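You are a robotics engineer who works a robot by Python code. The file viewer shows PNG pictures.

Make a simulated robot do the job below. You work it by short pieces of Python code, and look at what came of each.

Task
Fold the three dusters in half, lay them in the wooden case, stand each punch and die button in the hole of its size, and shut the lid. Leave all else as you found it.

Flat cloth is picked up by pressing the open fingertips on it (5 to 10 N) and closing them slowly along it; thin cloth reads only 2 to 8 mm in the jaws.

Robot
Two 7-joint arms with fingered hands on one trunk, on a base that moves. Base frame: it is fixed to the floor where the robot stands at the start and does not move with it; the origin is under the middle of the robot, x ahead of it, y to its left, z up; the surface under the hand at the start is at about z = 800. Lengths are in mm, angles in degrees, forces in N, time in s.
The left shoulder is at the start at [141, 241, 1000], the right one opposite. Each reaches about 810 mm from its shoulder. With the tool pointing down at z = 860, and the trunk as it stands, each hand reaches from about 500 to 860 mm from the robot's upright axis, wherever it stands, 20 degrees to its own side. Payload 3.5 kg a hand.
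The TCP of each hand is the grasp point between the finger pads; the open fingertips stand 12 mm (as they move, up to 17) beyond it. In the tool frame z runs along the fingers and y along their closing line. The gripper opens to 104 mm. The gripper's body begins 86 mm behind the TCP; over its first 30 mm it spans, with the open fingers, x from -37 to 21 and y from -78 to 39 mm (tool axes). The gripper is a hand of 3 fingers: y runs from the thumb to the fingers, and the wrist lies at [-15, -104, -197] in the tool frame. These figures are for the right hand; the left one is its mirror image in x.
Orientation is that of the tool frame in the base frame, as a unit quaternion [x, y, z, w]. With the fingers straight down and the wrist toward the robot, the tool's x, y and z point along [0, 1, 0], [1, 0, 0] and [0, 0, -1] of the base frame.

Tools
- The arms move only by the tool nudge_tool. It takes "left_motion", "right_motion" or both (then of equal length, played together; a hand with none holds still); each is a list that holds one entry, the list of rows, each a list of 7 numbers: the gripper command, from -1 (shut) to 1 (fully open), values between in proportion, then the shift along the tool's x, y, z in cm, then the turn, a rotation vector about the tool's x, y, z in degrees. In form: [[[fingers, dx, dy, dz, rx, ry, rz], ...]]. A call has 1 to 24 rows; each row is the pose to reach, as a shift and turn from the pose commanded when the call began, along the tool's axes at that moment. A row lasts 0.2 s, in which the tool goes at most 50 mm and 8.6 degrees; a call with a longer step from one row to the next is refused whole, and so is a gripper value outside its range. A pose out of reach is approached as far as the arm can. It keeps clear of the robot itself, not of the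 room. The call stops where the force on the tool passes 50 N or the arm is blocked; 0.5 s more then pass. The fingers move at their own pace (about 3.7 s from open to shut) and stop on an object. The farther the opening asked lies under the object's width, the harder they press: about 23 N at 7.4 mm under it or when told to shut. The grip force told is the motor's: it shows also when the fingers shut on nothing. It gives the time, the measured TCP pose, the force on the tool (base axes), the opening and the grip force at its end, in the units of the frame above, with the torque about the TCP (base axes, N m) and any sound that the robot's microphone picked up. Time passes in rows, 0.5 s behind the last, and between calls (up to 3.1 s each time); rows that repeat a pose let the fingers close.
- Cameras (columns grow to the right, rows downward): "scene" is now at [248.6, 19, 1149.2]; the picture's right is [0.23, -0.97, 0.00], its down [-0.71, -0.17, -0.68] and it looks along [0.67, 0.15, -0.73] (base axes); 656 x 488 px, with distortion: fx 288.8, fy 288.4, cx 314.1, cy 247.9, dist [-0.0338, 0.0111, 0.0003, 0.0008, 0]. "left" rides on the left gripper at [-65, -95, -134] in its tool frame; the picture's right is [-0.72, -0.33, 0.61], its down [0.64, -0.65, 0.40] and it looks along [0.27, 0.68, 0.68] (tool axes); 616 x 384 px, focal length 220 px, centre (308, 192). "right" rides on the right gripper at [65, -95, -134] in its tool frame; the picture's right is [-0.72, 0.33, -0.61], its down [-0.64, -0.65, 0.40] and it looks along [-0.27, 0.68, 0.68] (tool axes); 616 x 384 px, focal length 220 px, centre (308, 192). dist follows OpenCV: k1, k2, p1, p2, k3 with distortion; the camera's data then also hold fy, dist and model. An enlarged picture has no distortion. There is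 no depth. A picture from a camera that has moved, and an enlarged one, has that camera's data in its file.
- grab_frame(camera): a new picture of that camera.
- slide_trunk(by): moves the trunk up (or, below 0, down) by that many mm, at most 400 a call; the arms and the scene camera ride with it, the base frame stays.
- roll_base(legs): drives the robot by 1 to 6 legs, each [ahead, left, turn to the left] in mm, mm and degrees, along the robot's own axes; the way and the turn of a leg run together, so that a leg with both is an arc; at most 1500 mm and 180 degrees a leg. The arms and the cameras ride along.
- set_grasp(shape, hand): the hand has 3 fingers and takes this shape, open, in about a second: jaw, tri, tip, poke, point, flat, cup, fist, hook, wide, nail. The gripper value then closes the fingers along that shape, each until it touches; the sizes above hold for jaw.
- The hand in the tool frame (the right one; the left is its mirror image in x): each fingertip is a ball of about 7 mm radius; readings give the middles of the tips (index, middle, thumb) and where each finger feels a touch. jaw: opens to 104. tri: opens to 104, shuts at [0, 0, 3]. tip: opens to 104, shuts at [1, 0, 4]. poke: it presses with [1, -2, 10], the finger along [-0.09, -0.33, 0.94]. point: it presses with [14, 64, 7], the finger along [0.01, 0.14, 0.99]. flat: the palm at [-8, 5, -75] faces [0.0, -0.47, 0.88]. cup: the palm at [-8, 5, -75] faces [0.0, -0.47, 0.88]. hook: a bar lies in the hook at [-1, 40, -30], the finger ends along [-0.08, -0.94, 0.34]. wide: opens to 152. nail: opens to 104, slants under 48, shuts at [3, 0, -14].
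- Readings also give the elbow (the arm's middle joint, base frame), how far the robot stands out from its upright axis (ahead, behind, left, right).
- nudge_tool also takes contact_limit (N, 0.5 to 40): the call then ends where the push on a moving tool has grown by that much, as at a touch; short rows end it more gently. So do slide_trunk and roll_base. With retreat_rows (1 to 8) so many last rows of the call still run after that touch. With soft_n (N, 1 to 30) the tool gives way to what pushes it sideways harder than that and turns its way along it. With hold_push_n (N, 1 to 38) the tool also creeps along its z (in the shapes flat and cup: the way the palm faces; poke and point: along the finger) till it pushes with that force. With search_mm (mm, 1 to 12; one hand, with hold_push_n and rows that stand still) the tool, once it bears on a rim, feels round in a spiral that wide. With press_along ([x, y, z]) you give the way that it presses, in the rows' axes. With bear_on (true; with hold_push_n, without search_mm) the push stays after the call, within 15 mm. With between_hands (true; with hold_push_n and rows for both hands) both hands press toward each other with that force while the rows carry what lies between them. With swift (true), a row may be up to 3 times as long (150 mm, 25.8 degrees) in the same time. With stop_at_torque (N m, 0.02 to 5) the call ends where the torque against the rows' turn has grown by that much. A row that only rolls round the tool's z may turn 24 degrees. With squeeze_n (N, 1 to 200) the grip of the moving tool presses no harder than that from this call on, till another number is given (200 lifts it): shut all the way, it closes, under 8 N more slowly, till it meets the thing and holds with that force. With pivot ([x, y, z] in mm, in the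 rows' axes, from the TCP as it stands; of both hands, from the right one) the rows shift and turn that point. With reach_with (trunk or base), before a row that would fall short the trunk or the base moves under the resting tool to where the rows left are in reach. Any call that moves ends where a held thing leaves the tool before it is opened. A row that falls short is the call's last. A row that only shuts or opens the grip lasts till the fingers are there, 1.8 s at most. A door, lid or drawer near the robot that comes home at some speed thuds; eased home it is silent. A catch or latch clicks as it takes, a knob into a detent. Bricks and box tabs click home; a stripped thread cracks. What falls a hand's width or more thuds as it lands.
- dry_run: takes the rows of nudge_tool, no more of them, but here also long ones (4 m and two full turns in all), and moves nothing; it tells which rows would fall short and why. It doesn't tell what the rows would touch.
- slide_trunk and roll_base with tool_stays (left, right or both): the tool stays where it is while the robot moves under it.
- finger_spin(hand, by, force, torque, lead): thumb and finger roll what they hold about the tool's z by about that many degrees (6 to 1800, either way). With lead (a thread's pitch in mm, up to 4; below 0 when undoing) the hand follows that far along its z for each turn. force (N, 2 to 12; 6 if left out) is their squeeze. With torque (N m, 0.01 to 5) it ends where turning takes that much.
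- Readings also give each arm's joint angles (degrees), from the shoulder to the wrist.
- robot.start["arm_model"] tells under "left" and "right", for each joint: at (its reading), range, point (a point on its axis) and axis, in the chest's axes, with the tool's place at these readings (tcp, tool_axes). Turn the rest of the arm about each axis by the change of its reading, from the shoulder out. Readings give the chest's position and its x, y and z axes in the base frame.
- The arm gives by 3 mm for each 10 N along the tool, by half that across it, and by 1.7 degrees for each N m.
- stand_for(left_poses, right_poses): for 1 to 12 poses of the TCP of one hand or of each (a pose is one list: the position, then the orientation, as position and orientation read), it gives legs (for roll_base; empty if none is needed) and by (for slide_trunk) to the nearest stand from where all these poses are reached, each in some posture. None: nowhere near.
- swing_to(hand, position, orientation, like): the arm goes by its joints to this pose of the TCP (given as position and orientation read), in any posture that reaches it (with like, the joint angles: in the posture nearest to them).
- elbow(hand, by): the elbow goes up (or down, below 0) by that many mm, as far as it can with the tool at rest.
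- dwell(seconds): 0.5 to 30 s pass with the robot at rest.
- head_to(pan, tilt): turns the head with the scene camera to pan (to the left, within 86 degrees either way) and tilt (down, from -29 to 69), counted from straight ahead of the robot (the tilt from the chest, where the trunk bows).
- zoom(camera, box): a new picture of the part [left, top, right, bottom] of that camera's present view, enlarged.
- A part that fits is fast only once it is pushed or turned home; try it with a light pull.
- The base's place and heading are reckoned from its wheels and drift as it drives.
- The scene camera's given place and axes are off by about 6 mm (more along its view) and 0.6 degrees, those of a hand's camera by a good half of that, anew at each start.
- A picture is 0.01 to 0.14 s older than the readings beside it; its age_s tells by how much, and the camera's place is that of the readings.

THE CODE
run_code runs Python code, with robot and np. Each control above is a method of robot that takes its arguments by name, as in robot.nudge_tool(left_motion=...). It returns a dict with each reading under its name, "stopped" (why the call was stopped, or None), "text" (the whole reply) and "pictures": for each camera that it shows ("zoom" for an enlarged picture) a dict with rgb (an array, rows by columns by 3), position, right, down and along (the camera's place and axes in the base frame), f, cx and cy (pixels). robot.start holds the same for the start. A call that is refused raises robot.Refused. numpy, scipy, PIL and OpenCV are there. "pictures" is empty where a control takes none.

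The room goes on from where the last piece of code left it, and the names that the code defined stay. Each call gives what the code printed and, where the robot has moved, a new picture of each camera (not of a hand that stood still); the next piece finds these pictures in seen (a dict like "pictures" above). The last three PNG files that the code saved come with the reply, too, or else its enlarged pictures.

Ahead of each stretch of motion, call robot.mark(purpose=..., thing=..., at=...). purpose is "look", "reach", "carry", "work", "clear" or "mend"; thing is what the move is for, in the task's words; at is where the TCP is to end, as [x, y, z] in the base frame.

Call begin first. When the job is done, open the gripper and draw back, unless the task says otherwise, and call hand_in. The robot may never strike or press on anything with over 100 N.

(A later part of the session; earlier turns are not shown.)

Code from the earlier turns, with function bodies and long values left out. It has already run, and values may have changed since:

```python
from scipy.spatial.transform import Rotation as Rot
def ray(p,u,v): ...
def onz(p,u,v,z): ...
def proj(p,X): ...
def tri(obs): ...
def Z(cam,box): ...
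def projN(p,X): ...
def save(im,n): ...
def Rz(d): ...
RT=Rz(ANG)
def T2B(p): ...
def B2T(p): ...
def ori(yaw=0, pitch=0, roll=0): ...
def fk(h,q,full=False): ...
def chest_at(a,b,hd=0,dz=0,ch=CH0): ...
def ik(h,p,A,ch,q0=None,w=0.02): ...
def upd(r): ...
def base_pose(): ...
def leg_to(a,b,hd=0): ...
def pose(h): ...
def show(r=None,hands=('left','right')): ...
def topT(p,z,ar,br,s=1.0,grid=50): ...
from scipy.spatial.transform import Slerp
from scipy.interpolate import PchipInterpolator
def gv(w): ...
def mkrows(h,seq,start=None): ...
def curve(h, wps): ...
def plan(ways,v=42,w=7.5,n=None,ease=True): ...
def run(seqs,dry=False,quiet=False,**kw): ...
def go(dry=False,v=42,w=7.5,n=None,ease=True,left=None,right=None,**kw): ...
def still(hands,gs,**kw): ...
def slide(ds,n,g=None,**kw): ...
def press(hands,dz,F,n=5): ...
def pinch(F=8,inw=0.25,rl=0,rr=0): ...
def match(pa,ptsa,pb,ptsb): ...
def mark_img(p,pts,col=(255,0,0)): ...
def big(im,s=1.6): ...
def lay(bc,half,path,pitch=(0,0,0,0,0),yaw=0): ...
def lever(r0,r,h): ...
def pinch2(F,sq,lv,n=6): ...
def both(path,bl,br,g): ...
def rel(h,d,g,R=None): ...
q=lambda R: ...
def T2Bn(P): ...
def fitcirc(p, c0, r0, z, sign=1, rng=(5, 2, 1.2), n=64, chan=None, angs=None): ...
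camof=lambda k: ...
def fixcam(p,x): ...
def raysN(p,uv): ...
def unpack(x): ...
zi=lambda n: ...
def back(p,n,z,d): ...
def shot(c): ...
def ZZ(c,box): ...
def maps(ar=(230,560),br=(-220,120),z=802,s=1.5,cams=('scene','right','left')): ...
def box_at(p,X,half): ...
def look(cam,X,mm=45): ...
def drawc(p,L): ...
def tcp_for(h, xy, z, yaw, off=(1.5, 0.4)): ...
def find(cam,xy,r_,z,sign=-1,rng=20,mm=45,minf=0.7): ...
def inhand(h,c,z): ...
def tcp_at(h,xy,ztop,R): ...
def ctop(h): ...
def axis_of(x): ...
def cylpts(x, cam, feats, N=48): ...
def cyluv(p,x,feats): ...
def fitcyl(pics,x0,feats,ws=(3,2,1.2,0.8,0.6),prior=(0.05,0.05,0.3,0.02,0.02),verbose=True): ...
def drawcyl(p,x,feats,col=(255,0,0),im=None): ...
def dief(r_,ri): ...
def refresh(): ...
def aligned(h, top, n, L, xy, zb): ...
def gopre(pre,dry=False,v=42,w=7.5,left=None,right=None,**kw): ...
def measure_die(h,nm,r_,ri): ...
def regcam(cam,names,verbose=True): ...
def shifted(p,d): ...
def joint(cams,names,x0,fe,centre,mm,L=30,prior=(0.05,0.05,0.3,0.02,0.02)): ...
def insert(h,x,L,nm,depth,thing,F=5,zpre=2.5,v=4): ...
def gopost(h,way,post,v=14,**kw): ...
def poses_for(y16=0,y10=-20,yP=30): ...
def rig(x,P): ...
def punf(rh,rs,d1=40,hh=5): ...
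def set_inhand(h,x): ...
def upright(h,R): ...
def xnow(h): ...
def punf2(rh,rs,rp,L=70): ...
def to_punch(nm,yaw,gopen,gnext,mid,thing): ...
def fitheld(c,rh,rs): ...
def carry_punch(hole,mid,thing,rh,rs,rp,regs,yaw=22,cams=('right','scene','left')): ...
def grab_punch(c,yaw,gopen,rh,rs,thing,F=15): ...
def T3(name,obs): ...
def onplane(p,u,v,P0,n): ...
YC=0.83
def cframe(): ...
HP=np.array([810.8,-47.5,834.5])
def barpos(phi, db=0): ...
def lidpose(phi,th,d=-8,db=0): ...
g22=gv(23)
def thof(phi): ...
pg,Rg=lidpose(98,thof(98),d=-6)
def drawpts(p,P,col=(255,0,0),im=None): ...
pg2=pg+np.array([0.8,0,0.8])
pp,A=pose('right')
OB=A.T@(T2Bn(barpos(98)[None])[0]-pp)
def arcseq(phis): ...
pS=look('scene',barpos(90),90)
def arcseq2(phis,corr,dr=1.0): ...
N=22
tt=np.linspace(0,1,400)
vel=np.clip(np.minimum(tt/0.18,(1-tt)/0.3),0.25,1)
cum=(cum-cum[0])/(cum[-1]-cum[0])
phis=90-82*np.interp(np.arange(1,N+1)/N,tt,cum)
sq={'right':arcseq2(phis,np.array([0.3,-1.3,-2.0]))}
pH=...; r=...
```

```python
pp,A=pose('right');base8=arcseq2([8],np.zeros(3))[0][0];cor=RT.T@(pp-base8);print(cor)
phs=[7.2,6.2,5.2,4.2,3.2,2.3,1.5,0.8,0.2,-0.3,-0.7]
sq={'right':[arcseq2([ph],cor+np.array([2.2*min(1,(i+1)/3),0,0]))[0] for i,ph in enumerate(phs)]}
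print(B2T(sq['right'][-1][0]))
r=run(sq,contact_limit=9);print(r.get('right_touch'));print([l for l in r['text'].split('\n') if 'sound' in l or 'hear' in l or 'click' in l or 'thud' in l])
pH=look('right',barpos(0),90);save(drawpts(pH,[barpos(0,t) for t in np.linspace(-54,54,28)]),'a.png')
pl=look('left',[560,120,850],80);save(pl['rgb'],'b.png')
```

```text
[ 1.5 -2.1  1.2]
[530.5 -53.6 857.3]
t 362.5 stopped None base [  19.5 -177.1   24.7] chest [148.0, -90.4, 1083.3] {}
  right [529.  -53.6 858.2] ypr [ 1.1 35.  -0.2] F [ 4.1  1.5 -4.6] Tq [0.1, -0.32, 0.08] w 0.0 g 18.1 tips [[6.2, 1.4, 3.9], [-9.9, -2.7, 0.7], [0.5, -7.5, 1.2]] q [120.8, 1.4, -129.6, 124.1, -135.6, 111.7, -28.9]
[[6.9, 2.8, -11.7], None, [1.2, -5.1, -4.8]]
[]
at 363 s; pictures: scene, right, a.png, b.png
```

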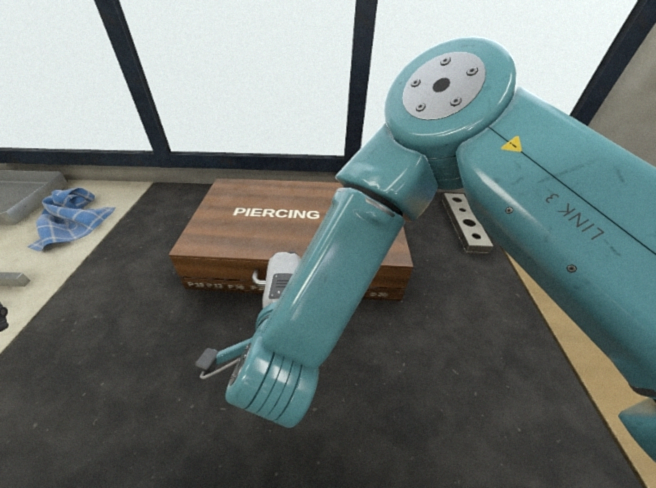

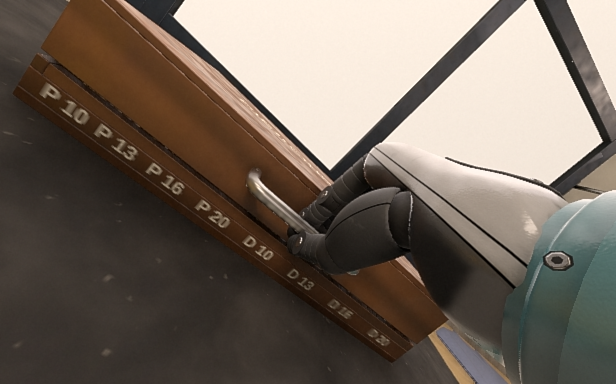

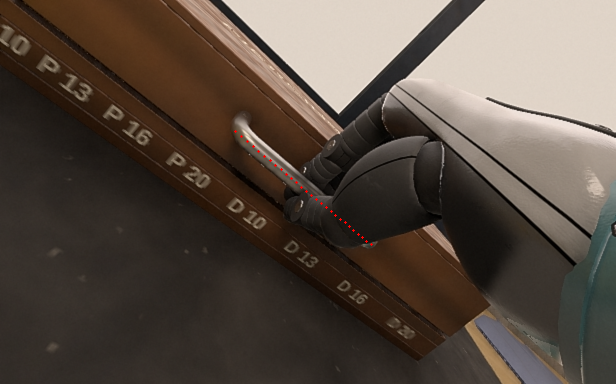

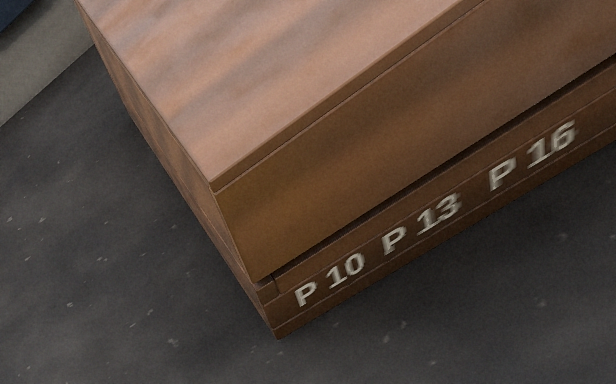

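```python
r=slide({'right':[0.8,0,-6]},5,contact_limit=7);print(r.get('right_touch'));print([l for l in r['text'].split('\n') if 'sound' in l or 'hear' in l or 'click' in l or 'thud' in l])
pH=look('right',[548,140,836],45);save(pH['rgb'],'a.png')
pl=look('left',[552,140,836],40);save(pl['rgb'],'b.png')
pH=look('right',barpos(0),50);save(drawpts(pH,[barpos(0,t) for t in np.linspace(-54,54,28)]),'c.png')
```

```text
t 363.8 stopped None base [  19.5 -177.1   24.7] chest [147.7, -90.7, 1083.4] {}
  right [529.1 -53.4 853.8] ypr [ 1.1 35.1 -0.1] F [3.9 0.7 0.3] Tq [0.11, -0.18, 0.11] w 0.0 g 18.8 tips [[6.2, 1.4, 3.9], [-9.9, -2.7, 0.7], [0.0, -5.7, 1.6]] q [120.1, 1.1, -130.2, 123.7, -136.1, 111.7, -28.5]
[[6.0, 3.2, -13.4], None, [0.6, -3.8, -4.3]]
[]
at 364 s; pictures: scene, right, a.png, b.png, c.png
```

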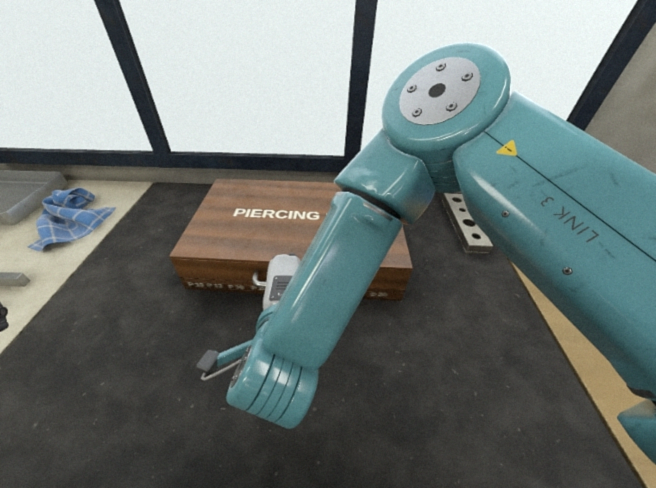

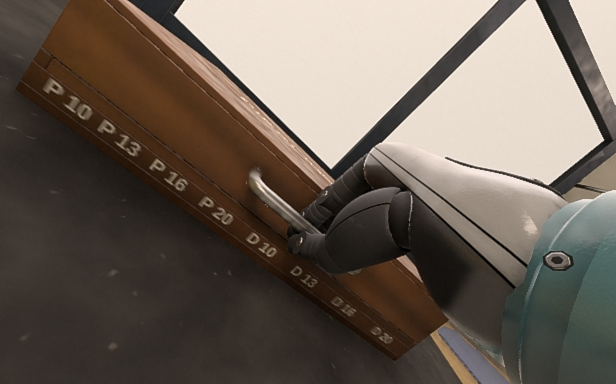

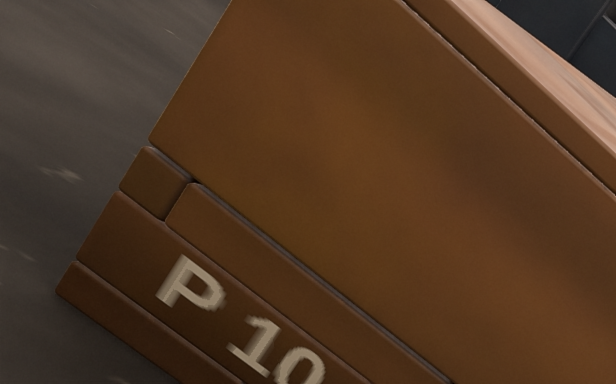

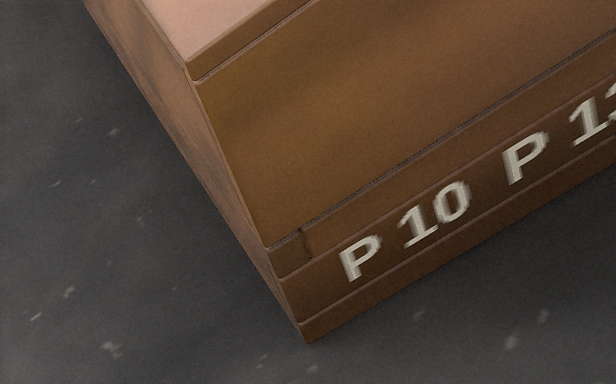

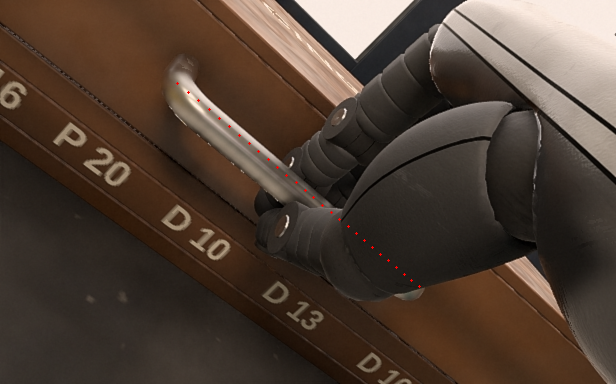

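```python
pp,A=pose('right');g20=gv(20)
seq=[(pp+A@np.array([0,dy,dz]),A,g20) for dy,dz in((0,0),(-0.5,-1.5),(-1.5,-4),(-1.5,-7),(-1.2,-13),(-1,-23),(-1,-37))]
pe=seq[-1][0];tgt=T2B([500,-270,975]);mid=T2B([488,-90,915])
Rs=Slerp([0,1],Rot.from_matrix([A,ori(3,18)]))
cur=PchipInterpolator([0,0.25,1],np.array([pe,mid,tgt]))
us=[0.08,0.17,0.28,0.41,0.55,0.69,0.81,0.90,0.96,1.0]
seq+=[(cur(u),Rs(u).as_matrix(),g20+(0.6-g20)*min(1,u*1.3)) for u in us]
print(np.round(np.linalg.norm(np.diff([s_[0] for s_ in seq],axis=0),axis=1)))
r=run({'right':seq},dry=True)
if 'every row is in reach' in r['text']:
    robot.mark(purpose='clear',thing='lid',at=tgt.tolist())
    r=run({'right':seq});print([l for l in r['text'].split('\n') if 'sound' in l or 'hear' in l or 'click' in l or 'thud' in l])
    save(ZZ('scene',[150,160,500,320])['rgb'],'a.png')
    save(look('left',[552,140,836],45)['rgb'],'b.png')
    save(look('right',[552,-200,840],70)['rgb'],'c.png')
```

```text
[ 2.  3.  3.  6. 10. 14. 17. 19. 23. 28. 32. 36. 33. 27. 19. 13.]
right hand would fall short: row 11, 12, 13, 14, 15, 16, 17 (row 11: joint 4 at its end (1 is at the shoulder); short by 9.0 mm and 1.0 degrees; the last pose is in reach with the trunk moved by 200.0 mm; with reach_with the robot looks for a place from which the rows are in reach)
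right fingertips at the last pose, as now bent (base frame): [[565.0, -50.0, 970.0], [567.0, -67.0, 972.0], [560.0, -59.0, 970.0]]
at 364 s; pictures: scene
```

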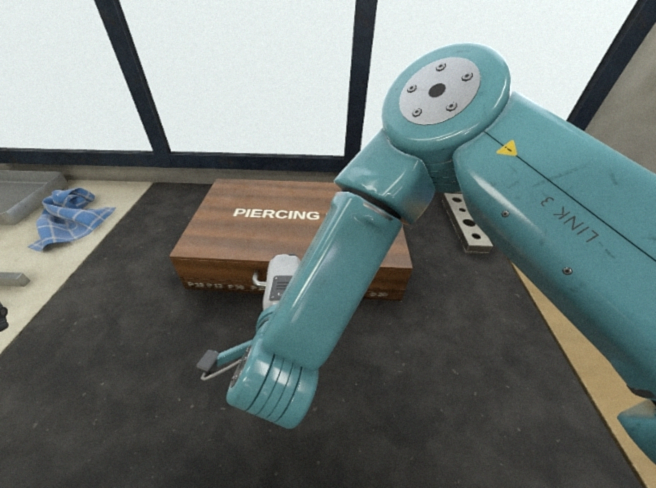

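```python
seq=[(pp+A@np.array([0,dy,dz]),A,g20) for dy,dz in((0,0),(-0.5,-1.5),(-1.5,-4),(-1.5,-7),(-1.2,-13),(-1,-23),(-1,-37))]
pe=seq[-1][0];tgt=T2B([590,-340,990]);mid=T2B([512,-75,935])
Rs=Slerp([0,0.2,1],Rot.from_matrix([A,ori(2,26),ori(5,5)]))
cur=PchipInterpolator([0,0.2,1],np.array([pe,mid,tgt]))
us=[0.06,0.13,0.22,0.32,0.43,0.54,0.65,0.76,0.85,0.92,0.97,1.0]
seq+=[(cur(u),Rs(u).as_matrix(),g20+(0.6-g20)*min(1,u*1.3)) for u in us]
print(np.round(np.linalg.norm(np.diff([s_[0] for s_ in seq],axis=0),axis=1)));print([B2T(s_[0]).tolist() for s_ in seq[6:12]])
r=run({'right':seq},dry=True)
if 'every row is in reach' in r['text']:
    robot.mark(purpose='clear',thing='lid',at=tgt.tolist())
    r=run({'right':seq});print([l for l in r['text'].split('\n') if 'sound' in l or 'hear' in l or 'click' in l or 'thud' in l])
    save(ZZ('scene',[150,160,500,320])['rgb'],'a.png')
    save(look('left',[552,140,836],45)['rgb'],'b.png')
    save(look('right',[680,-255,840],110)['rgb'],'c.png')
```

```text
[ 2.  3.  3.  6. 10. 14. 19. 21. 20. 22. 28. 33. 39. 44. 40. 34. 25. 16.]
[[506.9938853193767, -53.75757921118064, 883.4886083642892], [507.9339800505791, -58.30833403339295, 901.7509918242082], [509.69871576395207, -65.67773326149481, 921.559779732558], [512.7485520052445, -78.01127821258414, 937.434868646704], [517.4630658726929, -95.91661583198031, 948.9822067281644], [524.4886888125524, -121.05167868649403, 960.3547050655194]]
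every row is in reach
right fingertips at the last pose, as now bent (base frame): [[674.0, -80.0, 984.0], [677.0, -97.0, 987.0], [670.0, -89.0, 986.0]]
t 369.1 stopped None base [  19.5 -177.1   24.7] chest [147.8, -90.5, 1082.6] {}
  right [ 590.1 -339.3  988.4] ypr [ 5.   4.5 -0.2] F [ 0.2  0.4 -0.9] Tq [-0.03, -0.05, -0.03] w 85.3 g 0.0 tips [[6.1, 47.2, 3.6], [-11.6, 48.8, 4.1], [-0.2, -49.9, 2.6]] q [149.4, 88.9, -111.4, 135.9, -110.3, 88.5, -116.0]
[]
at 369 s; pictures: scene, right, a.png, b.png, c.png
```

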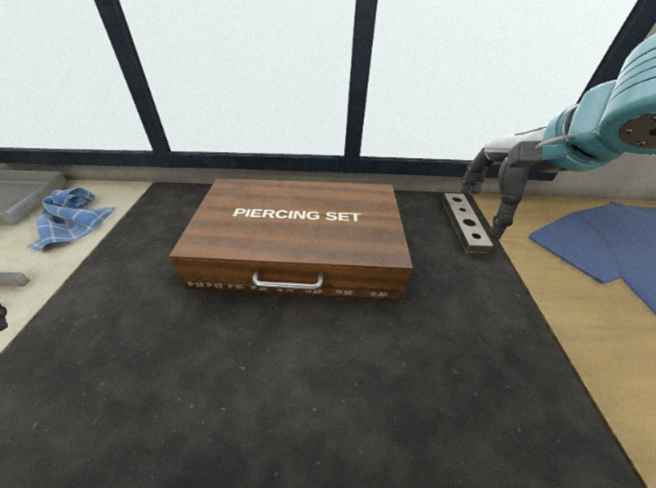

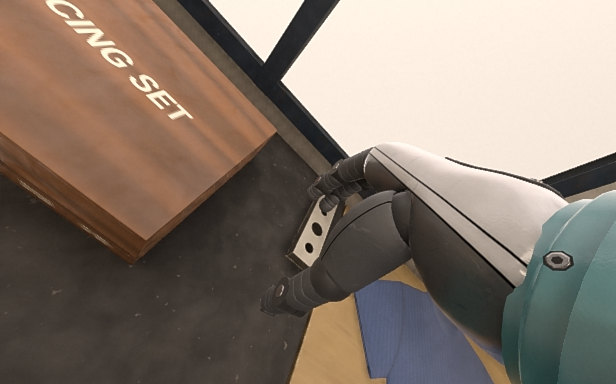

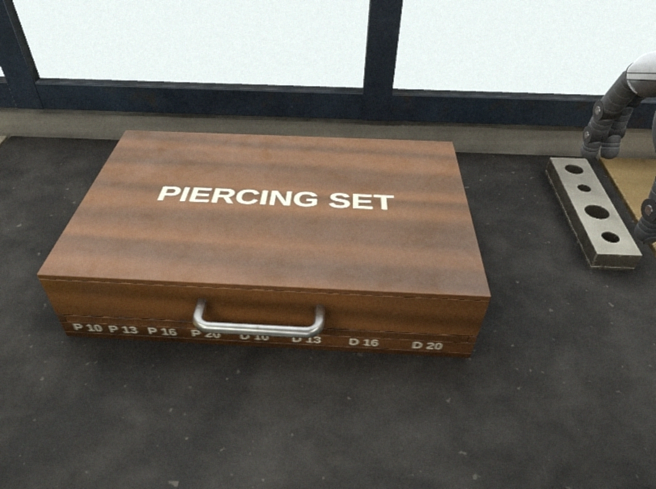

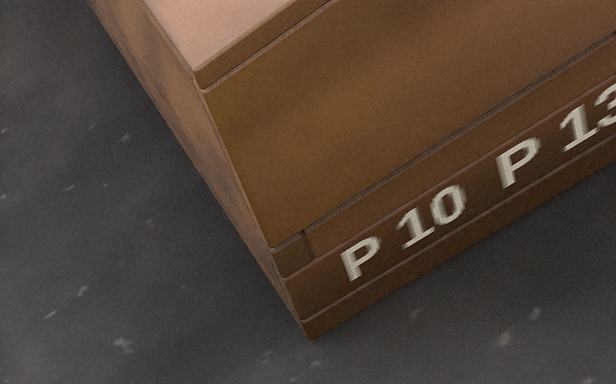

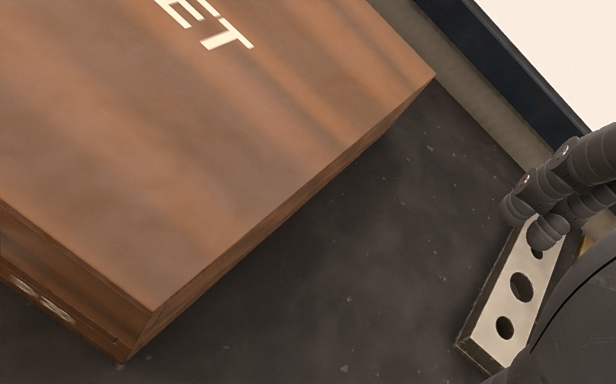

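Request:
hand_in()

```text
Handed in.
```

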